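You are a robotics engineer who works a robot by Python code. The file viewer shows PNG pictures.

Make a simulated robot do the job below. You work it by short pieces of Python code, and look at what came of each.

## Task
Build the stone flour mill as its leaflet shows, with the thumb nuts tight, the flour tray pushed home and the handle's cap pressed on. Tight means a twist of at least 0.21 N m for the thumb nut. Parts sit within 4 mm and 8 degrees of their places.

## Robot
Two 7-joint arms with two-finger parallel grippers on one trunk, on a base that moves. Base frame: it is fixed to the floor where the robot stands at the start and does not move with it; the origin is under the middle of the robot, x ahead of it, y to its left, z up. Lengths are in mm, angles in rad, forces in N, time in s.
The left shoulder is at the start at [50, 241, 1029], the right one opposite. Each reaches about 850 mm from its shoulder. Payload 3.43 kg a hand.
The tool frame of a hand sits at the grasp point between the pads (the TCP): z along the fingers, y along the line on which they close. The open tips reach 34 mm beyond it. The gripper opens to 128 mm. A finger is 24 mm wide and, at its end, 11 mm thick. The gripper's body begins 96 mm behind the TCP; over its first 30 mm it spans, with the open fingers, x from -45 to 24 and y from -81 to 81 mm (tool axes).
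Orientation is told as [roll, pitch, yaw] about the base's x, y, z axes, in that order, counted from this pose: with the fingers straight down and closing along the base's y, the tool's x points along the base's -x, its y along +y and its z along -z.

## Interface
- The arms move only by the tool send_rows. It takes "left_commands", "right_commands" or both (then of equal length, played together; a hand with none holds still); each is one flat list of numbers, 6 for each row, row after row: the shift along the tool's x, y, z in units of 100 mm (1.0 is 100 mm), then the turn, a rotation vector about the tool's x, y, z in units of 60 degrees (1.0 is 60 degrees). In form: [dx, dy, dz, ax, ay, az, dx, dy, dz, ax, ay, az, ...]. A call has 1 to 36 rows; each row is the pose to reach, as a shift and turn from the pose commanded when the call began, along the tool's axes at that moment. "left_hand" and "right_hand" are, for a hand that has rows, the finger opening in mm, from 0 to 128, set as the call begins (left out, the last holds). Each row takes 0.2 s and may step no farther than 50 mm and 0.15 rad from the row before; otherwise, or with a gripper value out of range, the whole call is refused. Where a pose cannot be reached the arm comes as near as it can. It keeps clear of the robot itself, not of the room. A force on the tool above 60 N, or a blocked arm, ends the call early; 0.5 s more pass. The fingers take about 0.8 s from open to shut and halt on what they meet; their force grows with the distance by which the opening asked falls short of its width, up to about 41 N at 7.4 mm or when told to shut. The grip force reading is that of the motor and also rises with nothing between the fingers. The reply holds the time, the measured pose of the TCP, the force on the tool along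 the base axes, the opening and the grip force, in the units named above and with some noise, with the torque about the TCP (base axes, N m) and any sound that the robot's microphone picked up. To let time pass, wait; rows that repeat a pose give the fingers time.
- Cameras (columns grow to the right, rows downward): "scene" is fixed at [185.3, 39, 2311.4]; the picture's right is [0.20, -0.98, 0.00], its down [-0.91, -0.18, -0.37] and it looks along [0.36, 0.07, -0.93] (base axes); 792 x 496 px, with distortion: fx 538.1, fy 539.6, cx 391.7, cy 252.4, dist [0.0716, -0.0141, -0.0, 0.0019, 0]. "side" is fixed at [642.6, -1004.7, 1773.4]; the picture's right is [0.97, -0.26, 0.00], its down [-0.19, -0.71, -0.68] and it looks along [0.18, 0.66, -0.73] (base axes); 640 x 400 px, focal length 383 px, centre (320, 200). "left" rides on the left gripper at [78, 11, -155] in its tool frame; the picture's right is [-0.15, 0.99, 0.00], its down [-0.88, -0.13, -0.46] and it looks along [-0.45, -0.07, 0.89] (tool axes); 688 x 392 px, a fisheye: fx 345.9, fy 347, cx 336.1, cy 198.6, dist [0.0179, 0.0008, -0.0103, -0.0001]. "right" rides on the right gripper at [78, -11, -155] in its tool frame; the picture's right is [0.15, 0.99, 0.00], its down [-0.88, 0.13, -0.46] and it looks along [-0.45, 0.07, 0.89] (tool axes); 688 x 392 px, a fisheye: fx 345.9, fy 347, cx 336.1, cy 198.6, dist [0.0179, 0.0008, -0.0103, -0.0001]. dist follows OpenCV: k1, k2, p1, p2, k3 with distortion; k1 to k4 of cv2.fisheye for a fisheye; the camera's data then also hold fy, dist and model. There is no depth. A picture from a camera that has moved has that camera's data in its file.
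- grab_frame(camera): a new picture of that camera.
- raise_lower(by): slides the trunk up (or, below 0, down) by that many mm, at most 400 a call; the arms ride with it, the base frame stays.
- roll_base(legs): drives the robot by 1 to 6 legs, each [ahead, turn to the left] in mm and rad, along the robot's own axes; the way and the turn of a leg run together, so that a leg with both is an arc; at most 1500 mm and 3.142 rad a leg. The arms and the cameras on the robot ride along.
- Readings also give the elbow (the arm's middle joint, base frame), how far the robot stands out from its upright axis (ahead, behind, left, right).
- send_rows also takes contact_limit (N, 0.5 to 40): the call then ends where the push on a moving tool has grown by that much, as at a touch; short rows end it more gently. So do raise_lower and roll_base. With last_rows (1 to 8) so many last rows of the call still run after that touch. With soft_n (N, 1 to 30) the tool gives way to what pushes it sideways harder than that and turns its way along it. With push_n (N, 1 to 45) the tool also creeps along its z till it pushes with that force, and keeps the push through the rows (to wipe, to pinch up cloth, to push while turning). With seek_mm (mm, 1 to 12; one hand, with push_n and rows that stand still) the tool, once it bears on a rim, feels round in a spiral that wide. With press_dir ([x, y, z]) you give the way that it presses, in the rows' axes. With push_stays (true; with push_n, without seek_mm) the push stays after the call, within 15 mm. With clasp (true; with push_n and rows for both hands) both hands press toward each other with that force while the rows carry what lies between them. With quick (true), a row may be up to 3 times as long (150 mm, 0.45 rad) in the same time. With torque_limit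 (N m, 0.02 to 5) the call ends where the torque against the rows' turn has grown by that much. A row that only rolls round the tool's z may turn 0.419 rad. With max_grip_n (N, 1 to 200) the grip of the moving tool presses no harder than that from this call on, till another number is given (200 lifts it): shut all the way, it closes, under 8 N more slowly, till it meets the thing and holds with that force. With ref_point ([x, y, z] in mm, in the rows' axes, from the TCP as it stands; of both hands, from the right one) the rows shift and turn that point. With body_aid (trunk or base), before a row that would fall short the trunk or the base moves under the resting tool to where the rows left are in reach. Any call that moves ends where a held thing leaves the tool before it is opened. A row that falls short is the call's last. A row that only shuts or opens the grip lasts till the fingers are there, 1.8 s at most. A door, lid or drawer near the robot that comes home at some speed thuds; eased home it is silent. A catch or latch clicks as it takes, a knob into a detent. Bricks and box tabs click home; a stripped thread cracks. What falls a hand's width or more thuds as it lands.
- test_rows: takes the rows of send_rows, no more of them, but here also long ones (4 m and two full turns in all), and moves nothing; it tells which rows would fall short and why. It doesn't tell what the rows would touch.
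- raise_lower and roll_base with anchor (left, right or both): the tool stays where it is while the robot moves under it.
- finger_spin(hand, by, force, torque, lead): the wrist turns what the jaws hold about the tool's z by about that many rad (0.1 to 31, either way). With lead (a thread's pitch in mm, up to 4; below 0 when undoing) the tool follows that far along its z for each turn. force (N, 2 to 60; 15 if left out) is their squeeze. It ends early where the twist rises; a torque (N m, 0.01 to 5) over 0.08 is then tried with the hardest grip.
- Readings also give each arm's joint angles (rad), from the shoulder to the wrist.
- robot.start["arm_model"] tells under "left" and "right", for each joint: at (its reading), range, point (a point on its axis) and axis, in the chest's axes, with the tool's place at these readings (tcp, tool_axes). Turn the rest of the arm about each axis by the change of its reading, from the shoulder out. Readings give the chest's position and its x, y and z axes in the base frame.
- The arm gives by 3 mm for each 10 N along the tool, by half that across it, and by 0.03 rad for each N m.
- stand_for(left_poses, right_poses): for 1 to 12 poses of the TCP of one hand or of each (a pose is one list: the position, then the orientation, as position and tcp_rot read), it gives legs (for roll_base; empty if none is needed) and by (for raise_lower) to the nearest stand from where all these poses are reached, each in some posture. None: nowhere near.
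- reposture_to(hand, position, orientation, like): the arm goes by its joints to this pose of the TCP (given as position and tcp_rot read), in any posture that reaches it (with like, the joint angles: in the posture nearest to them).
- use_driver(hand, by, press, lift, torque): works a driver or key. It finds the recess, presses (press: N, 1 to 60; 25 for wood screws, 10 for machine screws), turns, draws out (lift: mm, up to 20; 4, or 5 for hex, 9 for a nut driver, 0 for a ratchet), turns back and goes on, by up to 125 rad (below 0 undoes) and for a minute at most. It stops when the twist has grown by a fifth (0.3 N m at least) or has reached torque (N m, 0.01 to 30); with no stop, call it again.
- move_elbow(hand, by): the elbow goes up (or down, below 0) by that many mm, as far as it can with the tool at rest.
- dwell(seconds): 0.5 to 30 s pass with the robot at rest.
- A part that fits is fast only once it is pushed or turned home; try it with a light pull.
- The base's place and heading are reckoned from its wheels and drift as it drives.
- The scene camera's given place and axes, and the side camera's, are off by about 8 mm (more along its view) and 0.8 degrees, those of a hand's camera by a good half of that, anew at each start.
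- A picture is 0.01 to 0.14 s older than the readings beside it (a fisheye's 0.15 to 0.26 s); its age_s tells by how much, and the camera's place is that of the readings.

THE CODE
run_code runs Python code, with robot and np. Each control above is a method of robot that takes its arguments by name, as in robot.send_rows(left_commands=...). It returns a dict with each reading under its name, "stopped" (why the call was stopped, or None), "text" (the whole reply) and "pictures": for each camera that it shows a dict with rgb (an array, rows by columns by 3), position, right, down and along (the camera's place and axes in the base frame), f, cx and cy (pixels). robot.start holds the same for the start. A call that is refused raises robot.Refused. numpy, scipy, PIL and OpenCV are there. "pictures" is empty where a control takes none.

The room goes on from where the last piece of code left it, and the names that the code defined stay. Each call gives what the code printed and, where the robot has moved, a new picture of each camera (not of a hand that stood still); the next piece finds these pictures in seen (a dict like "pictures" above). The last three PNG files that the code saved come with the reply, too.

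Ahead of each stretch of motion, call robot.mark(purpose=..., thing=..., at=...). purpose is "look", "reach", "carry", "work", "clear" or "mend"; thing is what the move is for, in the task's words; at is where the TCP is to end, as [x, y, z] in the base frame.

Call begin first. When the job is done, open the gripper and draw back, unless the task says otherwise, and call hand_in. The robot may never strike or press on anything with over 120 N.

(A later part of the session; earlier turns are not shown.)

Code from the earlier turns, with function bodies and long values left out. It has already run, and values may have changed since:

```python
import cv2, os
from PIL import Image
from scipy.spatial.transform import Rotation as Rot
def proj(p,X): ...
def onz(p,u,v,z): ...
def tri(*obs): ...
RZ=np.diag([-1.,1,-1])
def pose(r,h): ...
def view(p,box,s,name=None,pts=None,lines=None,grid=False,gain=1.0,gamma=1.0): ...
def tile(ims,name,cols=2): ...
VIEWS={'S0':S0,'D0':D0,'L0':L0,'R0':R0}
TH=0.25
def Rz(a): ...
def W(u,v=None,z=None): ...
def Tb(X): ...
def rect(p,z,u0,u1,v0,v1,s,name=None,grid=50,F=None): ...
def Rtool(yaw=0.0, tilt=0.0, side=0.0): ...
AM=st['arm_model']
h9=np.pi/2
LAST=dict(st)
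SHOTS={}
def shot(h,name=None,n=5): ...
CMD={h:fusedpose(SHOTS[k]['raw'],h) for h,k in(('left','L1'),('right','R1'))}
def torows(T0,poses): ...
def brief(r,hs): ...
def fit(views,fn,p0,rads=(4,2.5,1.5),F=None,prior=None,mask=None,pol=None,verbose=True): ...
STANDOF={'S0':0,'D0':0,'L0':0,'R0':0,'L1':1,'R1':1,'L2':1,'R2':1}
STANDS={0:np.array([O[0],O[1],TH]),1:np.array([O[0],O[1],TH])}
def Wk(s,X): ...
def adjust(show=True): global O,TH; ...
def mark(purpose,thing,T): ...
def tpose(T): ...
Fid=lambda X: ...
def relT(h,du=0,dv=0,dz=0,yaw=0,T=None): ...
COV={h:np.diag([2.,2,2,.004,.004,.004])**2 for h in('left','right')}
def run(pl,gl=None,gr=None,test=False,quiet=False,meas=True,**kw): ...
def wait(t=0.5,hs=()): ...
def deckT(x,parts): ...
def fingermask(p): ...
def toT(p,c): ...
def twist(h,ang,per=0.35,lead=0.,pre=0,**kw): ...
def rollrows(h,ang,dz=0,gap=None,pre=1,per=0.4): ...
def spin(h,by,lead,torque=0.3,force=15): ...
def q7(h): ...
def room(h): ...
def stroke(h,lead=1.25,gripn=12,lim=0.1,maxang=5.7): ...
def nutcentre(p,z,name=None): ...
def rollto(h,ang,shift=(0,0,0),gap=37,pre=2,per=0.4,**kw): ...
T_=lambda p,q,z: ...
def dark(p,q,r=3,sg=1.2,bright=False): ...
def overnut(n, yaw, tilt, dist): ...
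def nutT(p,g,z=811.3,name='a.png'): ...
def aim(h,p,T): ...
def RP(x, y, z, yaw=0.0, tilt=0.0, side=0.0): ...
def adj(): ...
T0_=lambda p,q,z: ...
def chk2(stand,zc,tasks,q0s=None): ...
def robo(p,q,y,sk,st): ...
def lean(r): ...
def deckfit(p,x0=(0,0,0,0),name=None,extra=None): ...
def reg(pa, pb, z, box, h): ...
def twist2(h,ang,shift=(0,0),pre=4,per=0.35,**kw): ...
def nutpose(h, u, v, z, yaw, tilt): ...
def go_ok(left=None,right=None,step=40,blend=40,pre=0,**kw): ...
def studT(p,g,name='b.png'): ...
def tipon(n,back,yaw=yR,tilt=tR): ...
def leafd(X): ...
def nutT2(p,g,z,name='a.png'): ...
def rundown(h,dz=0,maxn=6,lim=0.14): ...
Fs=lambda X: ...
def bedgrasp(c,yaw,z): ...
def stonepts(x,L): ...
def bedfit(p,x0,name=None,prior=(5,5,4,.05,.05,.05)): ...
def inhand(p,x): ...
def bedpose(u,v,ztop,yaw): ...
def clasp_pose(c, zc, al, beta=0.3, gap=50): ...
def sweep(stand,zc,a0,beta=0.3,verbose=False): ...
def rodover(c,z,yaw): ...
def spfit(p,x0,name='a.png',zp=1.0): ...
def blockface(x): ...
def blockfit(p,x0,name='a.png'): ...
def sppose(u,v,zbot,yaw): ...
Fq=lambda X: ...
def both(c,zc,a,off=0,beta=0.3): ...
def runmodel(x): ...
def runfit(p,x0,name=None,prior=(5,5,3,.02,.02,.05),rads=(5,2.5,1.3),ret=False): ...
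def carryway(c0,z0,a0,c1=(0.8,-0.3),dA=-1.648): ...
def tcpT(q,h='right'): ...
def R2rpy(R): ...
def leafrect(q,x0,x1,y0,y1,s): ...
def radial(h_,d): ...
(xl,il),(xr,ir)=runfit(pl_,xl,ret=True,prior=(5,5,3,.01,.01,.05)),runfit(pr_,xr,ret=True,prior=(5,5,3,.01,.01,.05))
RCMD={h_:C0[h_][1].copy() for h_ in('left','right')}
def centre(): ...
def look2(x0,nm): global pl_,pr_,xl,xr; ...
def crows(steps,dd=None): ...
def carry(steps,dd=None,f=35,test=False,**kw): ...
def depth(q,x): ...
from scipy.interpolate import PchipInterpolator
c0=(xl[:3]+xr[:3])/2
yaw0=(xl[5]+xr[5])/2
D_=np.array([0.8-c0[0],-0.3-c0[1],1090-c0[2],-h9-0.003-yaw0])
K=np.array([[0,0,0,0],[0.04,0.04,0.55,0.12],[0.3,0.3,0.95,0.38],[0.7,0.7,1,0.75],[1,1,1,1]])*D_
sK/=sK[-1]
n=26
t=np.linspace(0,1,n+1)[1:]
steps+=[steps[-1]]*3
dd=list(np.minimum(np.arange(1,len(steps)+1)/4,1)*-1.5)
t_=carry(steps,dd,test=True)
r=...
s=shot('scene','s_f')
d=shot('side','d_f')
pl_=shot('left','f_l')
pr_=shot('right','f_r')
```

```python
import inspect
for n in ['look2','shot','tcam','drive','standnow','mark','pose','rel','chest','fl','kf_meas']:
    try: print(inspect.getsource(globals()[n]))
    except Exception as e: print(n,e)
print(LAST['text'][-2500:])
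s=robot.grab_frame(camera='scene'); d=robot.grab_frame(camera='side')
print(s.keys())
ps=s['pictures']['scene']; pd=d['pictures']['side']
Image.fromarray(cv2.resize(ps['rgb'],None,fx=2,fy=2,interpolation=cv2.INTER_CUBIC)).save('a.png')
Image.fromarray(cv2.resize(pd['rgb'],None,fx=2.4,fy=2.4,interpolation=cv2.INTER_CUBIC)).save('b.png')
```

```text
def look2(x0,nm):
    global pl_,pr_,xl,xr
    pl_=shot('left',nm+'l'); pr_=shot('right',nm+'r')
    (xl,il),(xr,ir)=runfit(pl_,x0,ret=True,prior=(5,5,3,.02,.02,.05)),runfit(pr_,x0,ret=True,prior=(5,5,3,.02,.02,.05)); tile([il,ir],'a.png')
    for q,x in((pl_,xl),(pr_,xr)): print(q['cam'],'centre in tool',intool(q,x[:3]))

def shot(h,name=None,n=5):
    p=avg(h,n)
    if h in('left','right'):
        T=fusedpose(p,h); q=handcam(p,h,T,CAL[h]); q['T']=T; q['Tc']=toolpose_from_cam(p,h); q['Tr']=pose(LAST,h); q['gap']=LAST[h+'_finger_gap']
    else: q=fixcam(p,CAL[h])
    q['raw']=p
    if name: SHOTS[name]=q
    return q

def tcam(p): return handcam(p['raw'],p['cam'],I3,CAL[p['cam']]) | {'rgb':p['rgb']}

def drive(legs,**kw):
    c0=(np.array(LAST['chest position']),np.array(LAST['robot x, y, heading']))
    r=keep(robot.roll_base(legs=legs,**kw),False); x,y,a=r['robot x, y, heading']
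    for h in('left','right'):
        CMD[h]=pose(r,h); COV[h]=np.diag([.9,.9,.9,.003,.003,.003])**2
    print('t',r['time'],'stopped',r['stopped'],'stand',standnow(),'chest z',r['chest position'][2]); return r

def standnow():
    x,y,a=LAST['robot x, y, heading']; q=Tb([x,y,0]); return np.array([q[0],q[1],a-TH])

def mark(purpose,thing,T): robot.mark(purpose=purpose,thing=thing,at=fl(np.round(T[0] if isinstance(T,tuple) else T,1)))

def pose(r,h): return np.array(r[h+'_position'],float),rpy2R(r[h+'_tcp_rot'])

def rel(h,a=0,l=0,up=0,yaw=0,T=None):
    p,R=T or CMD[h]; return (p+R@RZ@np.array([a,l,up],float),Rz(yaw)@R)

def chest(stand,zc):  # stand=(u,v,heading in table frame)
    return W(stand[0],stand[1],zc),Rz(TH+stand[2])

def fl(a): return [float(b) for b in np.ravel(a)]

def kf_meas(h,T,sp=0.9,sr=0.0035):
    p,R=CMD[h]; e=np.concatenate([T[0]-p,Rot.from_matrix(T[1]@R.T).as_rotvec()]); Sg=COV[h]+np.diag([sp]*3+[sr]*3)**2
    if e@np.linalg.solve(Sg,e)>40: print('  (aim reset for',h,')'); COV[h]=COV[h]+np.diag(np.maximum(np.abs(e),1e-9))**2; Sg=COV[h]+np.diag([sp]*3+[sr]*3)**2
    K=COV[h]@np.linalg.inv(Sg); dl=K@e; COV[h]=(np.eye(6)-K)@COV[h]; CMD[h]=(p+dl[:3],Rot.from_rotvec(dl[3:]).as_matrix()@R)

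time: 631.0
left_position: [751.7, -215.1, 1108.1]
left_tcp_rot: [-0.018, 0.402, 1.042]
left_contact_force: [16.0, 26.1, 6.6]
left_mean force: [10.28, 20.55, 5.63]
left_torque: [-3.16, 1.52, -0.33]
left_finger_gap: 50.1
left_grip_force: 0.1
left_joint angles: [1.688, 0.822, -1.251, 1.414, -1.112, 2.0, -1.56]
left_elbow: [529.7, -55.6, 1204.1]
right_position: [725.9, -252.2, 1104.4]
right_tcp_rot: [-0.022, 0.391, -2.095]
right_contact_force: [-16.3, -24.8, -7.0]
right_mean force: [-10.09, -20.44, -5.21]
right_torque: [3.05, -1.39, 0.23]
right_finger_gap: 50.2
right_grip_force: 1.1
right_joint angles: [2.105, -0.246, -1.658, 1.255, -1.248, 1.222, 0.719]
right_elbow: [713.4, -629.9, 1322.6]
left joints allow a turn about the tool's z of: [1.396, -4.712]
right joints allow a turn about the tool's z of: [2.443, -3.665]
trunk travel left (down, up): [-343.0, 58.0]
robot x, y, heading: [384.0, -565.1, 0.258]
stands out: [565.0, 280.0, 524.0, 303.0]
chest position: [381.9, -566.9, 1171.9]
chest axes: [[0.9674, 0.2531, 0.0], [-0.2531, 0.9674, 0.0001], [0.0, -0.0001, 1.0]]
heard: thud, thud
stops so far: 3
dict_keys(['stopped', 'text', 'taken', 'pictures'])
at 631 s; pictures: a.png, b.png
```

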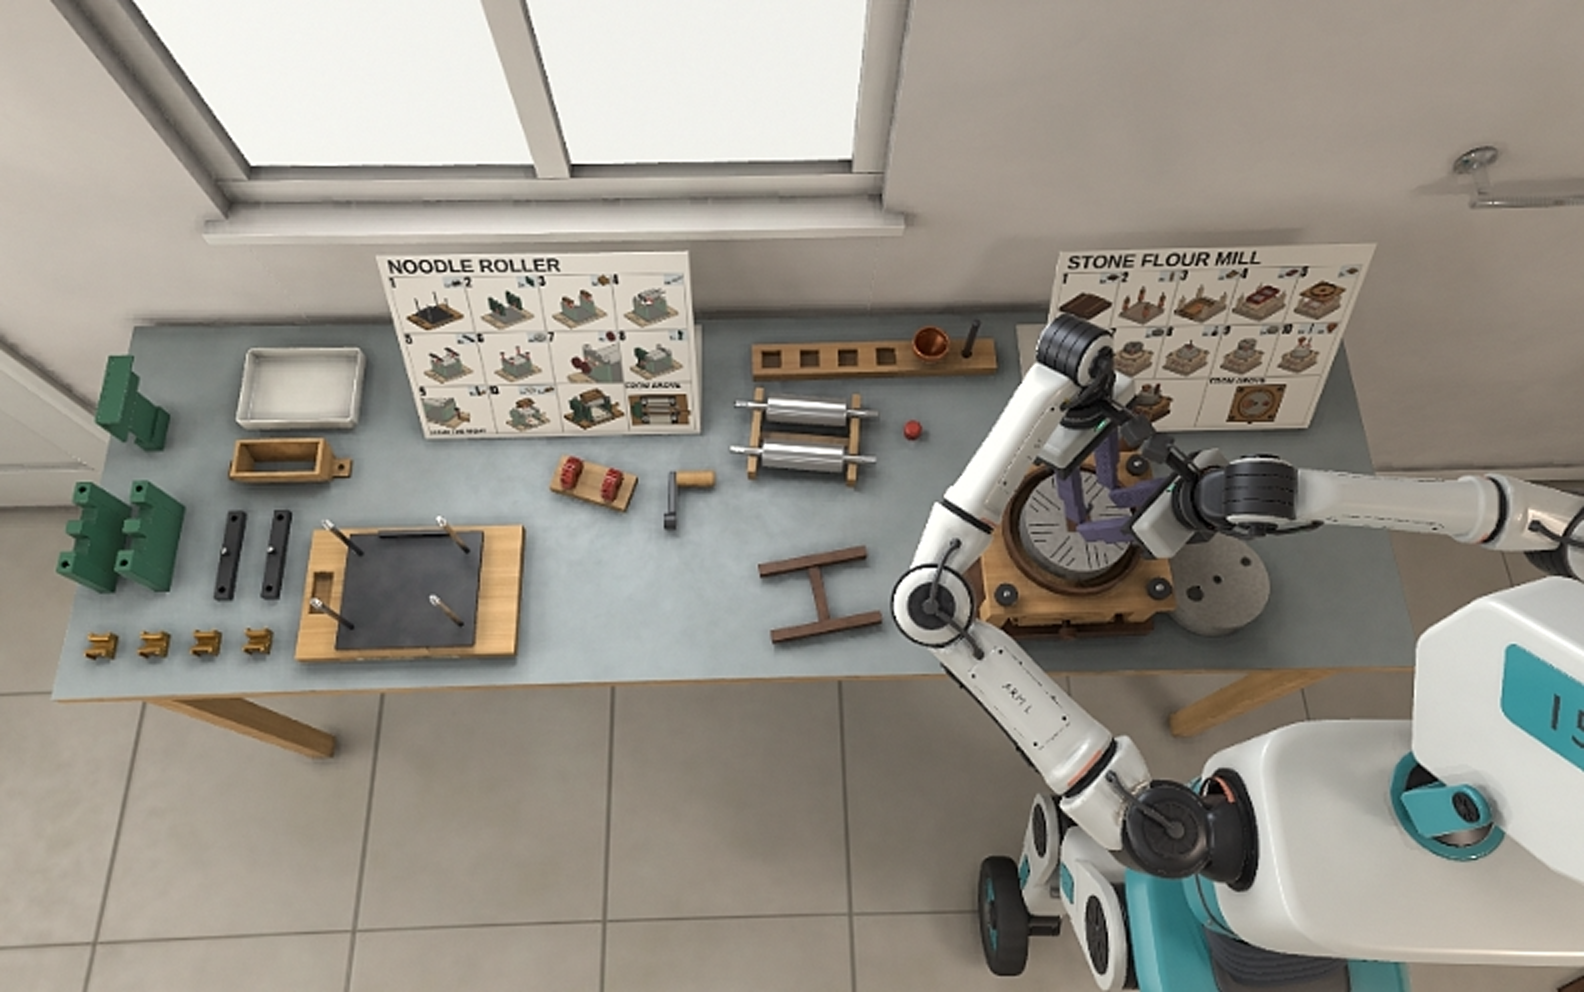

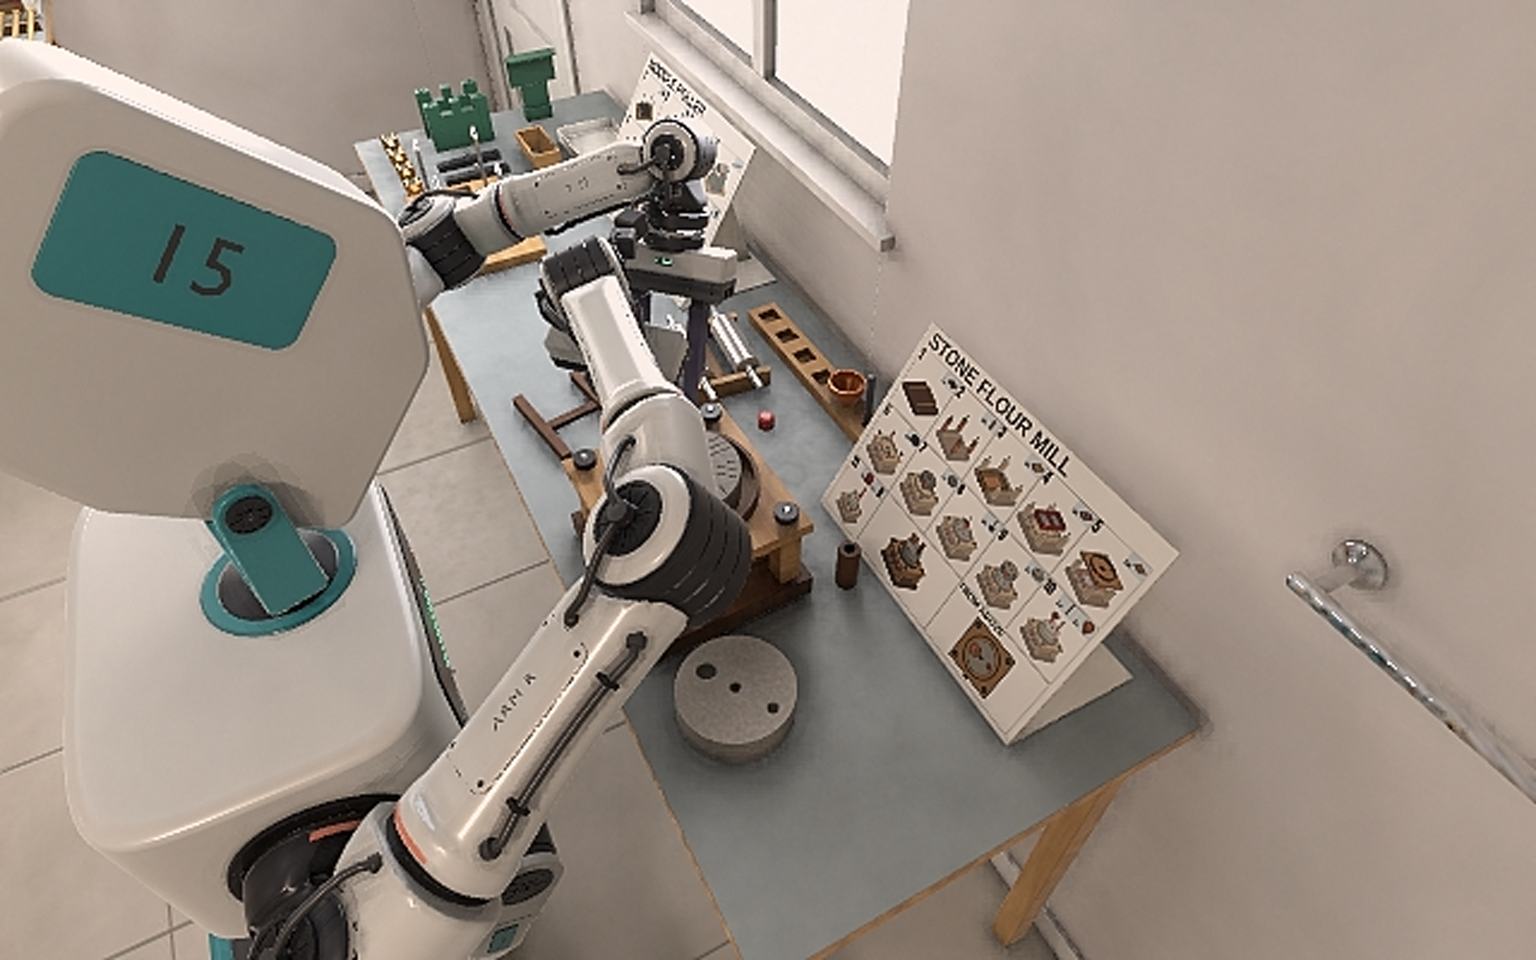

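```python
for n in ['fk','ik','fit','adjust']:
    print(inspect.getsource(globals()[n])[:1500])
print({h:np.round(AM[h]['range'],2).tolist() for h in AM})
ps=shot('scene','s_g'); pd=shot('side','d_g')
for p in(ps,pd):
    x=fit([p],runmodel,np.array([-55,-230,842,0,0,-0.9]),prior=(15,15,0.3,.001,.001,.2),rads=(6,3,1.5),verbose=False); print(p['cam'],x)
    globals()['x_'+p['cam']]=x
q=proj(ps,W(x_scene[:3]))[0]; a=view(ps,(q[0]-50,q[1]-50,q[0]+50,q[1]+50),7,lines=[W(l) for l in runmodel(x_scene)])
q=proj(pd,W(x_side[:3]))[0]; b=view(pd,(q[0]-50,q[1]-50,q[0]+50,q[1]+50),7,lines=[W(l) for l in runmodel(x_side)])
tile([a,b],'a.png')
print('floor corner',Tb(onz(ps,785,492,10)),onz(ps,785,492,10))
print(robot.start['chest position'])
```

```text
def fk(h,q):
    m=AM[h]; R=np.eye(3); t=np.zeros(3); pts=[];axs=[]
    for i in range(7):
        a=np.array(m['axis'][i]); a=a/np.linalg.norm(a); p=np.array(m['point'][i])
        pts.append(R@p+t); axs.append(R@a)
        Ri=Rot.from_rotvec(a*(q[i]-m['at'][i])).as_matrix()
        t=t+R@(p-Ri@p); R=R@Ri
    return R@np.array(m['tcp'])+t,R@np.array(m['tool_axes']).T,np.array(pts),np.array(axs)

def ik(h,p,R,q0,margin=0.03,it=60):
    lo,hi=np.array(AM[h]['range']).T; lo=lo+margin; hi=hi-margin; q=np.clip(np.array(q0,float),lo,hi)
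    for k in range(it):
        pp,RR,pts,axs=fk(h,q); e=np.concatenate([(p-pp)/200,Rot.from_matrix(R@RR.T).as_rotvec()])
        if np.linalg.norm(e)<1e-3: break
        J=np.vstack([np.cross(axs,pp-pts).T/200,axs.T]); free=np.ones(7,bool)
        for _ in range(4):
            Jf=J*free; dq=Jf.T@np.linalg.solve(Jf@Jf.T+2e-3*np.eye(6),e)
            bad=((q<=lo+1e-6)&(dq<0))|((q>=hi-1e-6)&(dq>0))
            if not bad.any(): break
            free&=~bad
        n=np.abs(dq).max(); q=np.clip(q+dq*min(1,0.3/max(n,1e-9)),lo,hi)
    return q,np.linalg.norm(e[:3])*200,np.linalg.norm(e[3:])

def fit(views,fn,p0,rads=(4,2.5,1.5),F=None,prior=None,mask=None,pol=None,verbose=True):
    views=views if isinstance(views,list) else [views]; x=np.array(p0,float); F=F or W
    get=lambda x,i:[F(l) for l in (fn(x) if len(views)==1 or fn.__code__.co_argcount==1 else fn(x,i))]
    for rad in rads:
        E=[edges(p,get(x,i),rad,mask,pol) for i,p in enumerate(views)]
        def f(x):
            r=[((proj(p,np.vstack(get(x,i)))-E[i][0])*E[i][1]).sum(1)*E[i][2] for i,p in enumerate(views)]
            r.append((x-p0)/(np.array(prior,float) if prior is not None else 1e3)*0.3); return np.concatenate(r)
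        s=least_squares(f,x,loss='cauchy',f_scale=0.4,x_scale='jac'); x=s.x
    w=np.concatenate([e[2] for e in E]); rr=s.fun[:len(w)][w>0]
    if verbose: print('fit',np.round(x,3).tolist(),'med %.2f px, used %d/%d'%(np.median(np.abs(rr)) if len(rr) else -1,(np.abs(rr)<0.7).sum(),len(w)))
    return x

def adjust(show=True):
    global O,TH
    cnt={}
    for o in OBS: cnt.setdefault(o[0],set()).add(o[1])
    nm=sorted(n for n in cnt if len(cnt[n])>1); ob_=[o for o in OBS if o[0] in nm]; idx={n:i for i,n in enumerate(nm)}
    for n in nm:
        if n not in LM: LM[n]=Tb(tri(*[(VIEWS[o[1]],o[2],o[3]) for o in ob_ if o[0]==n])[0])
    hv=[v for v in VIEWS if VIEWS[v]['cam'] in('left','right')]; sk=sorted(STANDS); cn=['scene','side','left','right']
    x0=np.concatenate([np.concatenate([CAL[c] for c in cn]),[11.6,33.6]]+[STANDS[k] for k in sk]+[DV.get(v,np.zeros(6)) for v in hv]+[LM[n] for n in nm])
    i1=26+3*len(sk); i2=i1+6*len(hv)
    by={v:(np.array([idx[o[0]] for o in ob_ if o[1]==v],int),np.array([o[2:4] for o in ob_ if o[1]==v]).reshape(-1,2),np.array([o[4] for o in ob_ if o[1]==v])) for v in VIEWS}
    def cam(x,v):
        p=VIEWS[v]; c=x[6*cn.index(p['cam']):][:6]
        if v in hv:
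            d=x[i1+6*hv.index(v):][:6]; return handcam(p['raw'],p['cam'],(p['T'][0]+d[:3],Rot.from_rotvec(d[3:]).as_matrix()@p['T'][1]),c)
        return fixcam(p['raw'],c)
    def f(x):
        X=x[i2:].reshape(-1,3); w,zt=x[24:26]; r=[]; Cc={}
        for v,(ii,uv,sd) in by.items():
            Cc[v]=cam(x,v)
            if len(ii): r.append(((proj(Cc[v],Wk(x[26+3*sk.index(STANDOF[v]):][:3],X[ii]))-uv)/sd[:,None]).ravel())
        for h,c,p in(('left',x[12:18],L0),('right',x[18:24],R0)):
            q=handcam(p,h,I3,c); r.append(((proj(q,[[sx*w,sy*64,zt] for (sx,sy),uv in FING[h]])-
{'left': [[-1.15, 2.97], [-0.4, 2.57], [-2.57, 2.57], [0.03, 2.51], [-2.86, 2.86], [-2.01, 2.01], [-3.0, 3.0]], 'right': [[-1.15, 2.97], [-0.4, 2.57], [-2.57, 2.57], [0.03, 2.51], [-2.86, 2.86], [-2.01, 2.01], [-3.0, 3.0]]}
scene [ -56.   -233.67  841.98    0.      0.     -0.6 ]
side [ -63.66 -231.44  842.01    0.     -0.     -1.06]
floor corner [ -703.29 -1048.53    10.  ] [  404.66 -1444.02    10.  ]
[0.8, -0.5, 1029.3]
at 631 s; pictures: a.png
```

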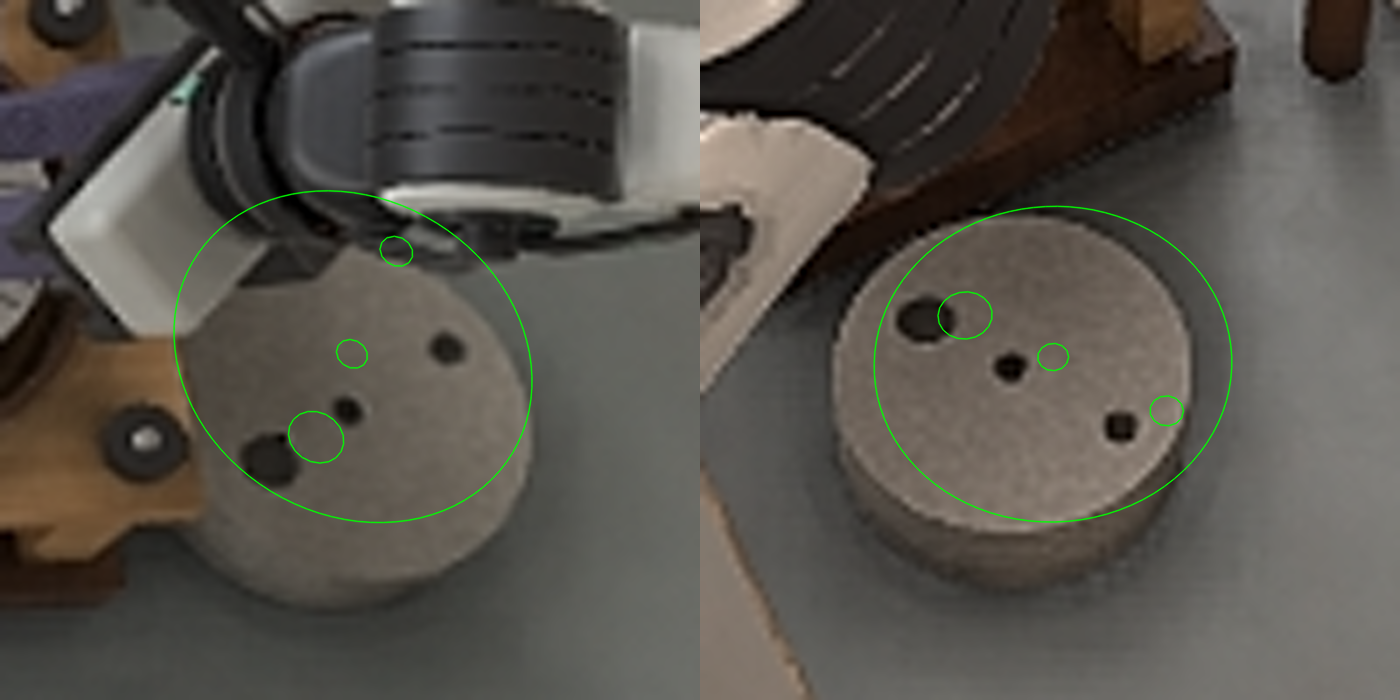

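```python
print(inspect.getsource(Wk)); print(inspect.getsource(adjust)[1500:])
print({k:v.round(3) for k,v in STANDS.items()}); print({v:STANDOF[v] for v in VIEWS if VIEWS[v]['cam'] in('scene','side')})
k0=[STANDOF[v] for v in VIEWS if VIEWS[v]['cam']=='scene'][0]
S0=STANDS[k0]
def W0(X): return Wk(S0,np.atleast_2d(np.array(X,float)))
def T0(X): return (np.array(X,float)-np.array([S0[0],S0[1],0]))@Rz(S0[2])
qs=proj(ps,W(x_scene[:3]))[0]; qd=proj(pd,W(x_side[:3]))[0]
def px(q,x,y): return (round(q[0]-50)+(x+.5)/7-.5, round(q[1]-50)+(y+.5)/7-.5)
for nm,a,b in(('c',(346,410),(1010-700,367)),('s',(447,349),(1121-700,426)),('b',(269,461),(925-700,320))):
    X,e=tri((ps,*px(qs,*a)),(pd,*px(qd,*b))); print(nm,T0(X),e,T0(onz(ps,*px(qs,*a),842)),T0(onz(pd,*px(qd,*b),842)))
```

```text
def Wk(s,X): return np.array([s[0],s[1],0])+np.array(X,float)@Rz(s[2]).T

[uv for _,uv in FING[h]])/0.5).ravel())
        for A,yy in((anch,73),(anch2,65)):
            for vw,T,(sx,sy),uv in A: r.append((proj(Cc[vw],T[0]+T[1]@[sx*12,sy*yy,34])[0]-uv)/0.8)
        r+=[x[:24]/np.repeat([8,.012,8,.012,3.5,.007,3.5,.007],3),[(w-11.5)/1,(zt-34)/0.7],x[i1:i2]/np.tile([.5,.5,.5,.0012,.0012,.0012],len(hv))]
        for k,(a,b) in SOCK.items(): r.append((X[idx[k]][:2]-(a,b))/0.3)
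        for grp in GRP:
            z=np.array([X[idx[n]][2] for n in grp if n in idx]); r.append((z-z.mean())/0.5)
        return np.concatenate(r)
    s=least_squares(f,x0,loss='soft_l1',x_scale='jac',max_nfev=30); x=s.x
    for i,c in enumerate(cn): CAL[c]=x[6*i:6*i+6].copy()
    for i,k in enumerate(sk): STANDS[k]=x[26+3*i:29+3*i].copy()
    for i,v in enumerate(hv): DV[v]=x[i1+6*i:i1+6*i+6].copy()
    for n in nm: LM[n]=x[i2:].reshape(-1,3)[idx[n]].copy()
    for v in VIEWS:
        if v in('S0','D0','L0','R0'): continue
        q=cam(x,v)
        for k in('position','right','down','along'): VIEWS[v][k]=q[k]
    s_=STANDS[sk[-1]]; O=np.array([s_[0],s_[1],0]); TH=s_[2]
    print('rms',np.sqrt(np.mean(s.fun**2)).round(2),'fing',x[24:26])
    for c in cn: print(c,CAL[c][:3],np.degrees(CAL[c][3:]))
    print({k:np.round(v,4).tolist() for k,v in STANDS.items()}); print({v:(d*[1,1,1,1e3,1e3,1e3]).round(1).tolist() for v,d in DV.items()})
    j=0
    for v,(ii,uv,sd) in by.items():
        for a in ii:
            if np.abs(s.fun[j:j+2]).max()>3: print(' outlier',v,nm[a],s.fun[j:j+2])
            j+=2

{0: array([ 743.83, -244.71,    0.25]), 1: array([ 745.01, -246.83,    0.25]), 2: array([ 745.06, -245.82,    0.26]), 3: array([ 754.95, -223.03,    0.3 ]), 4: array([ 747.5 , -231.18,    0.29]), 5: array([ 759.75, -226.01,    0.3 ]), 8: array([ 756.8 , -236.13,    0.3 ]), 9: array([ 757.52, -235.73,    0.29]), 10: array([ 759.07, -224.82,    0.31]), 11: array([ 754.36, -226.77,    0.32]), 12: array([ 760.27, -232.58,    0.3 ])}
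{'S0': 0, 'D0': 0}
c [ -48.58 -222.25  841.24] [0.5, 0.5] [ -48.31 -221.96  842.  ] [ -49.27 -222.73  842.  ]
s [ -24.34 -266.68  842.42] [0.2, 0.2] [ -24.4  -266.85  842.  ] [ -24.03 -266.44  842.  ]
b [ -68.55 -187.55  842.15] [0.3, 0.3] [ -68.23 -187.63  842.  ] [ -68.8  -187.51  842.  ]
at 631 s; pictures: none, as the robot has not moved
```

```python
for h in('left','right'): CMD[h]=(pose(LAST,h)[0],RCMD[h].copy()); print(h,tpose(CMD[h]))
fr=np.array([.07,.2,.37,.55,.72,.87,.96,1]); ft=np.array([0,0,.1,.3,.52,.74,.92,1]); fl_=np.array([0,.05,.15,.33,.54,.75,.92,1])
pl={}
for h,dv,f in(('right',(-70,-195,0),fr),('left',(20,45,0),fl_)):
    y=tpose(CMD[h])[5]
    pl[h]=[(CMD[h][0]+Rz(TH)@np.array(dv)*a,Rtool(y,-0.3*(1-b))) for a,b in zip(f,ft)]
run(pl,test=True)
print(np.array(AM['left']['tcp'])-np.array(AM['left']['point']),AM['left']['point'])
```

```text
left [  -2.92   19.25 1108.1     0.      0.3     0.74]
right [ -38.67   -8.38 1104.4    -0.      0.3    -2.4 ]
8 rows: every row is in reach
[[ 434.4  -24.    81.2]
 [ 434.4  -88.4   81.2]
 [ 365.7 -121.4   27.9]
 [ 199.1 -179.8  -99.8]
 [ 128.7 -132.5 -149.1]
 [   0.4    0.1 -236. ]
 [   0.3    0.1 -181. ]] [[50.0, 176.8, 0.0], [50.0, 241.2, 0.0], [118.7, 274.2, 53.3], [285.3, 332.6, 181.0], [355.7, 285.3, 230.3], [484.0, 152.7, 317.2], [484.1, 152.7, 262.2]]
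at 631 s; pictures: scene, side
```

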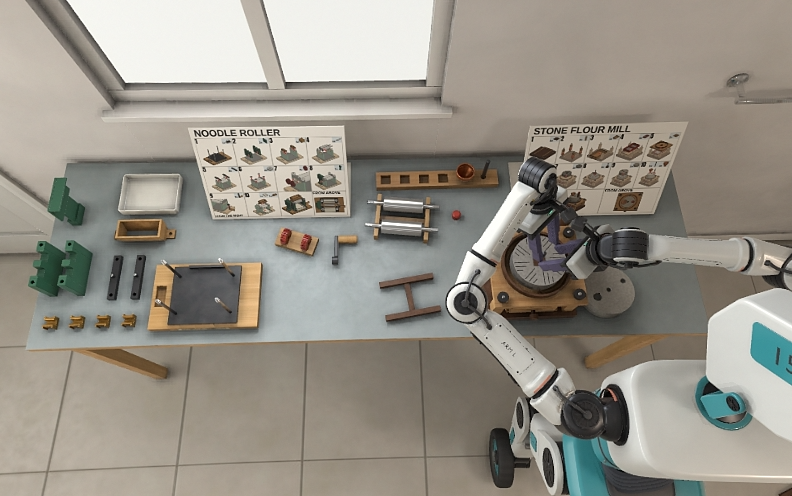

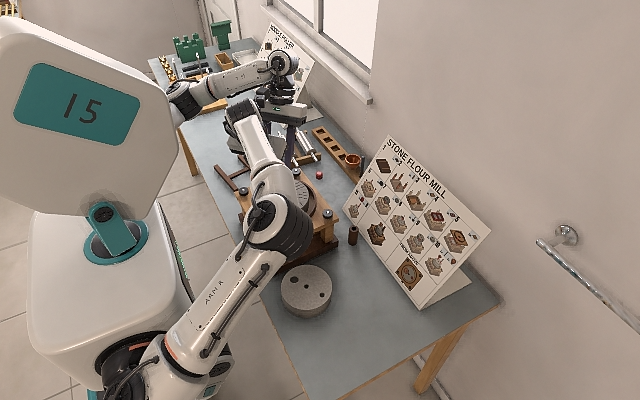

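```python
mark('mend','runner stone',pl['right'][-1])
r=run(pl,gl=128,gr=128,meas=False)
wait(0.5)
for h in('left','right'):
    CMD[h]=pose(LAST,h); COV[h]=np.diag([.9,.9,.9,.003,.003,.003])**2
brief(LAST,['left','right'])
pl_=shot('left','g_l'); pr_=shot('right','g_r')
Image.fromarray(cv2.resize(pr_['rgb'],None,fx=2,fy=2,interpolation=cv2.INTER_CUBIC)).save('a.png')
Image.fromarray(cv2.resize(pl_['rgb'],None,fx=2,fy=2,interpolation=cv2.INTER_CUBIC)).save('b.png')
```

```text
t=633.1 stopped=None
 r T[-104.1 -201.7 1102.6] err[ 4.6  1.7 -1.8] rot[ 3. -4. -0.] F[-0.2 -0.3 -0.2] M[ 0.02 -0.02  0.  ] gap 128.0 grip 0.0 q[ 2.14  0.18 -1.65  1.69 -1.01  1.54  0.69]
 l T[  11.4   57.5 1104.8] err[-5.7 -6.7 -3.3] rot[ 2. -2. -2.] F[ 0.8 -0.2  0.5] M[-0.01  0.03  0.02] gap 128.2 grip 0.1 q[ 1.98  0.9  -1.59  1.64 -1.29  1.85 -1.58]
 left joints allow a turn about the tool's z of: [1.396, -4.712] | right joints allow a turn about the tool's z of: [3.142, -3.84] | stops so far: 3
t=633.6 stopped=None
 l T[  11.4   57.2 1104.9] err[0. 0. 0.] rot[0. 0. 0.] F[ 0.6 -0.2  0.5] M[ 0.03 -0.02  0.  ] gap 128.2 grip 0.1 q[ 1.98  0.9  -1.59  1.64 -1.29  1.85 -1.57]
 r T[-104.  -201.8 1102.5] err[0. 0. 0.] rot[0. 0. 0.] F[ 0.2 -0.4  0.3] M[-0.01 -0.02  0.03] gap 128.0 grip 0.0 q[ 2.14  0.18 -1.65  1.69 -1.01  1.54  0.69]
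 stops so far: 3
at 634 s; pictures: scene, right, left, side, a.png, b.png
```

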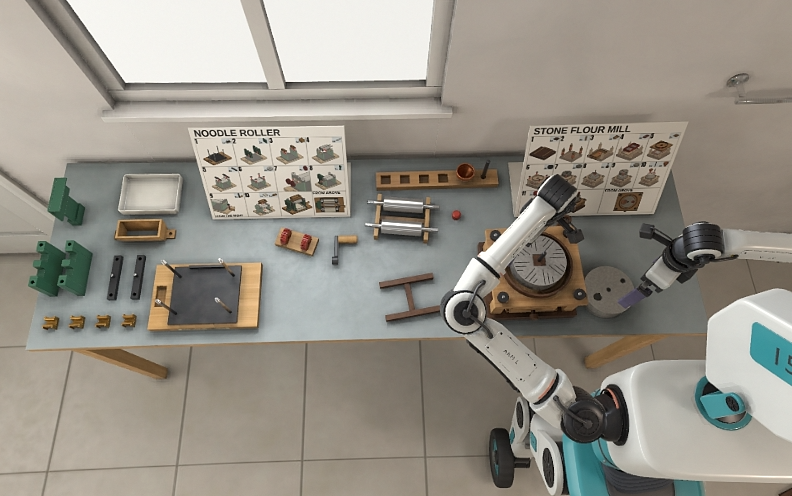

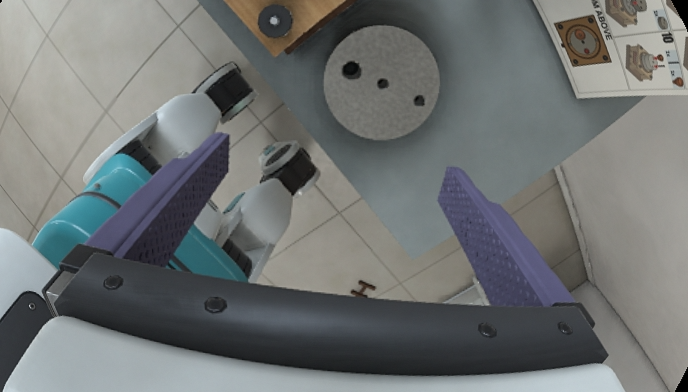

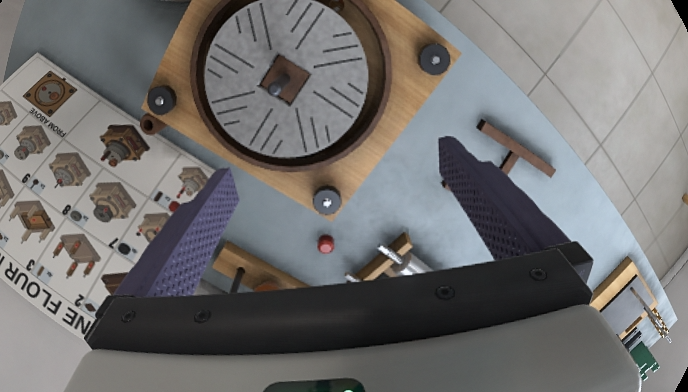

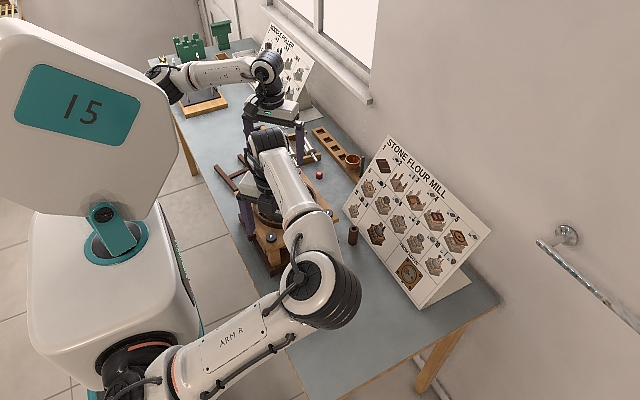

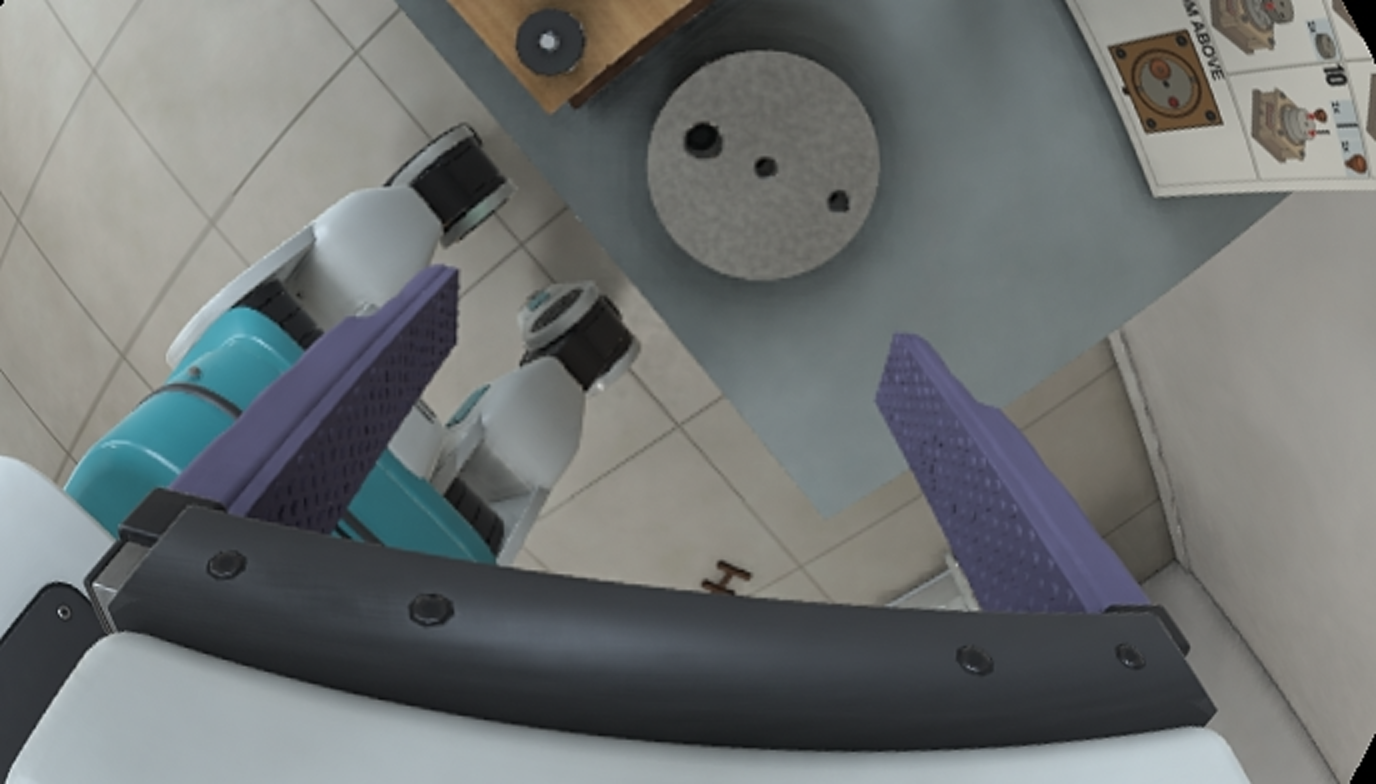

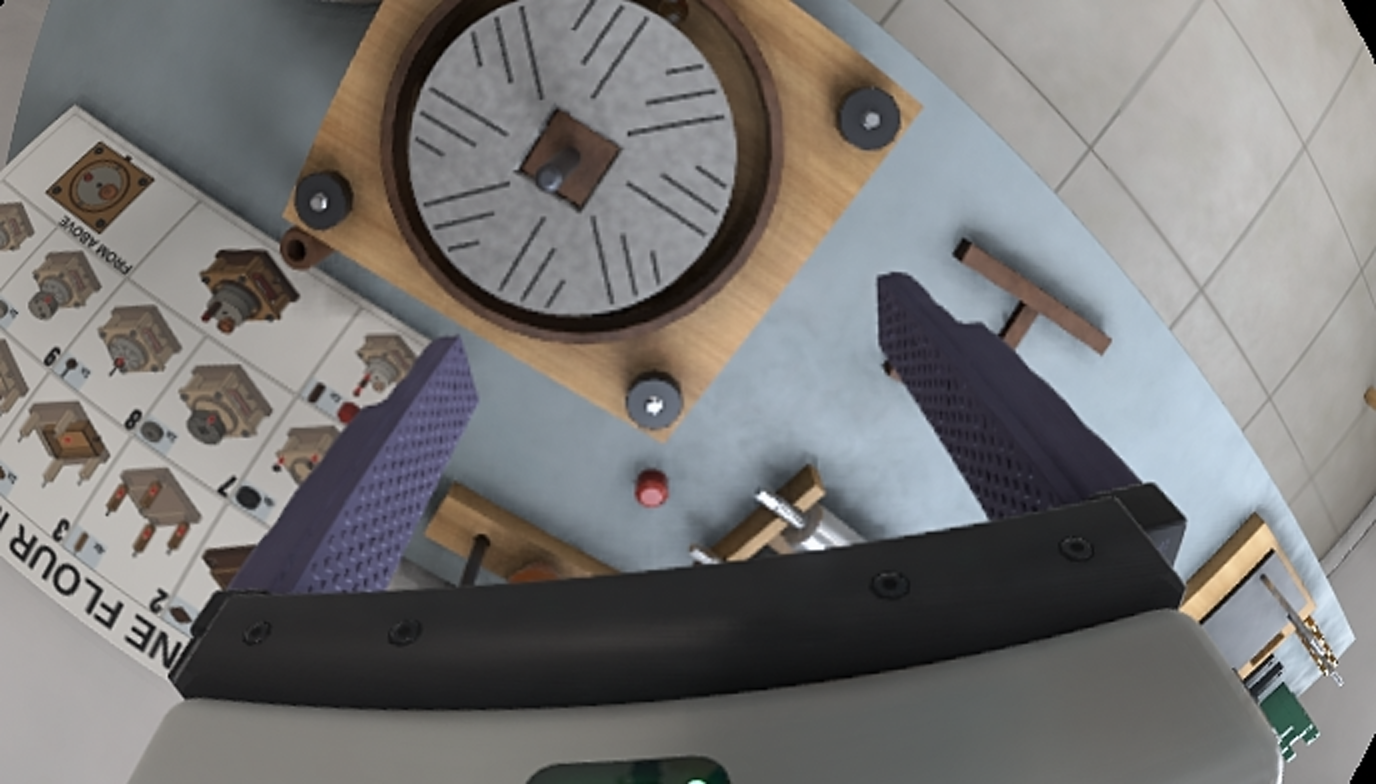

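```python
ims=[]
for k,z in(('r11a',811),('l12a',811),('r12a',811),('run_2l',811),('run_3l',811),('run_3r',811)):
    p=SHOTS[k]; kk=STANDOF.get(k,12); S=STANDS[kk]
    ims.append(rect(p,z,-200,80,-520,-120,1.3,F=lambda X:Wk(S,X)))
tile(ims,'a.png',3)
a=view(pr_,(330,260,400,310),10,gamma=0.8); b=rect(pr_,8,-900,-500,-1200,-800,1.5)
tile([a,b],'b.png')
```

```text
at 634 s; pictures: a.png, b.png
```

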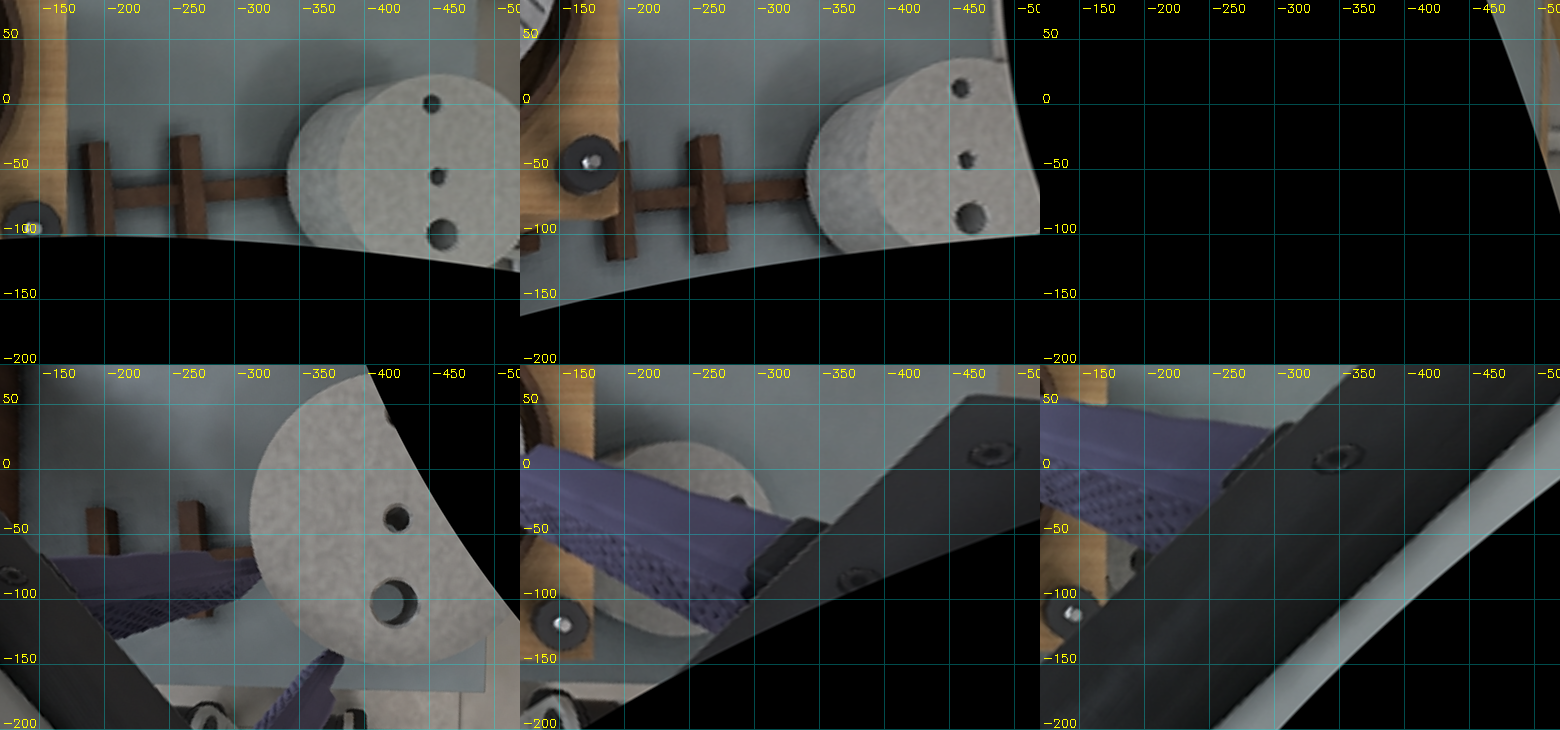

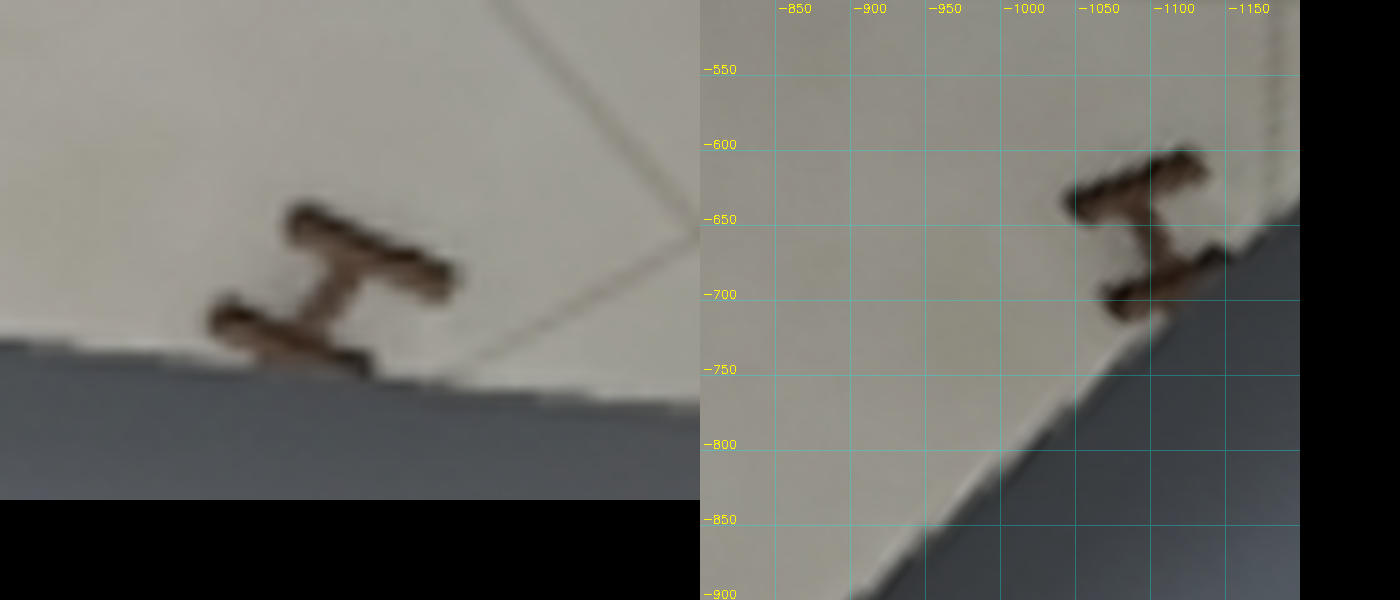

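```python
x,im=runfit(pr_,[-48.6,-222.2,842,0,0,-1.061],ret=True,prior=(5,5,3,.002,.002,.05))
q=proj(pr_,W(x[:3]))[0]
tile([view(pr_,(q[0]-65,q[1]-65,q[0]+65,q[1]+65),5,gamma=.55),view(pr_,(q[0]-65,q[1]-65,q[0]+65,q[1]+65),5,lines=[W(l) for l in runmodel(x)])],'a.png')
XR=x.copy()
def pinch_pose(c,zc,al,g=116,beta=0.,cam='out'):
    # hand at angle al from the middle; leaning outward by beta; the tips' inner corners meet the rim at height zc with a chord g
    xx=np.sqrt(70.2**2-(g/2)**2); P=np.array([c[0]+xx*np.cos(al),c[1]+xx*np.sin(al),zc])
    if cam=='out': R=Rtool(al+np.pi,beta); k=12
    else: R=Rtool(al,-beta); k=-12
    return (W(P)-R@Fid([k,0,-35]),R)
T=pinch_pose((0,0),800,0.,116,0.); print(tpose(T), Tb(T[0]+T[1]@[78,0,-155]))
T=pinch_pose((0,0),800,0.,116,0.2); print(tpose(T), Tb(T[0]+T[1]@[78,0,-155]))
T=pinch_pose((0,0),800,0.,116,0.3,'in'); print(tpose(T), Tb(T[0]+T[1]@[78,0,-155]))
```

```text
right runner [ -50.59 -223.15  841.2 ] [    0.4     0.  -1065.2]
[ 51.55  -0.   835.     0.     0.     3.14] [129.55  -0.   990.  ]
[ 58.26   0.   831.92   0.    -0.2    3.14] [165.5   -0.   968.33]
[ 61.36   0.   829.89  -0.     0.3   -0.  ] [  32.64    0.   1001.02]
at 634 s; pictures: a.png
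```

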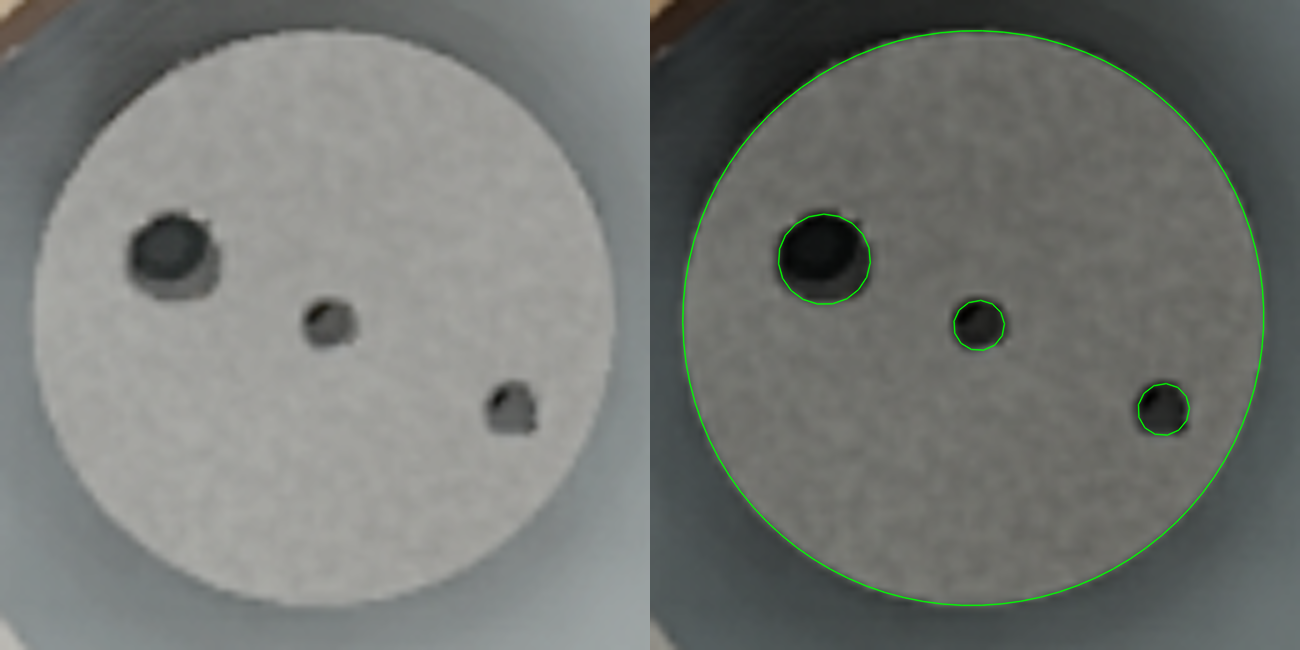

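```python
def pp(c,zc,a,g=116,bl=0,br=0,cl='out',cr='out',off=0):
    o={}
    for h,al,b,cm in(('left',a,bl,cl),('right',a+np.pi,br,cr)):
        T=pinch_pose(c,zc,al,g,b,cm); o[h]=relT(h,off*np.cos(al),off*np.sin(al),0,T=T)
    return o
def midposes(T0_,T1,n,turn=None):
    # n steps from T0_ to T1, yaw by the given way
    a,b=tpose(T0_),tpose(T1); d=b-a; d[5]=(d[5]+np.pi)%(2*np.pi)-np.pi
    if turn is not None and np.sign(d[5])!=turn: d[5]+=2*np.pi*turn
    out=[]
    for i in range(1,n+1):
        x=a+d*i/n; out.append((W(x[:3]),Rz(TH)@Rot.from_euler('xyz',x[3:]).as_matrix()@RZ))
    return out
def tseq(seq,tl=None,tr=None,n=3,show=True):
    pl={h:midposes(CMD[h],seq[0][h],n,t)+[s[h] for s in seq[1:]] for h,t in(('left',tl),('right',tr))}
    t=robot.test_rows(**{h+'_commands':torows(CMD[h],ps) for h,ps in pl.items()})['text']
    if show: print(t[:700])
    return t
c0=XR[:2]
for a,g,b in((np.pi,116,0),(np.pi,100,0),(np.pi,116,0.1),(np.pi,116,0.2)):
    print('--',a,g,b)
    k=dict(g=g,bl=b,br=b)
    tseq([pp(c0,1040,a,off=60,**k),pp(c0,1040,a,**k),pp(c0,810,a,**k),pp(c0,1050,a,**k),pp((-25,-110),1050,a-.25,**k),pp((0,0),1050,a-.5,**k),pp((0,0),990,a-.5,**k)])
```

```text
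-- 3.141592653589793 116 0
right hand would fall short: row 8, 9 (row 8: the arm would meet the robot's body; short by 97.0 mm and 0.244 rad; no clear posture reaches the last pose from here; it does with the tool turned by [0.506, -0.105, 0.0] rad about the base axes; with body_aid the robot looks for a place from which the rows are in reach)
-- 3.141592653589793 100 0
right hand would fall short: row 8, 9 (row 8: the arm would meet the robot's body; short by 97.0 mm and 0.262 rad; no clear posture reaches the last pose from here; it does with the tool turned by [0.506, -0.105, 0.0] rad about the base axes; with body_aid the robot looks for a place from which the rows are in reach)
-- 3.141592653589793 116 0.1
right hand would fall short: row 7, 8, 9 (row 7: the arm would meet the robot's body; short by 4.0 mm and 0.017 rad; no clear posture reaches the last pose from here; it does with the tool turned by [0.506, -0.105, -0.052] rad about the base axes; with body_aid the robot looks for a place from which the rows are in reach)
-- 3.141592653589793 116 0.2
right hand would fall short: row 7, 8, 9 (row 7: the arm would meet the robot's body; short by 17.0 mm and 0.052 rad; no clear posture reaches the last pose from here; it does with the tool turned by [0.506, -0.105, -0.105] rad about the base axes; with body_aid the robot looks for a place from which the rows are in reach)
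at 634 s; pictures: scene, side
```

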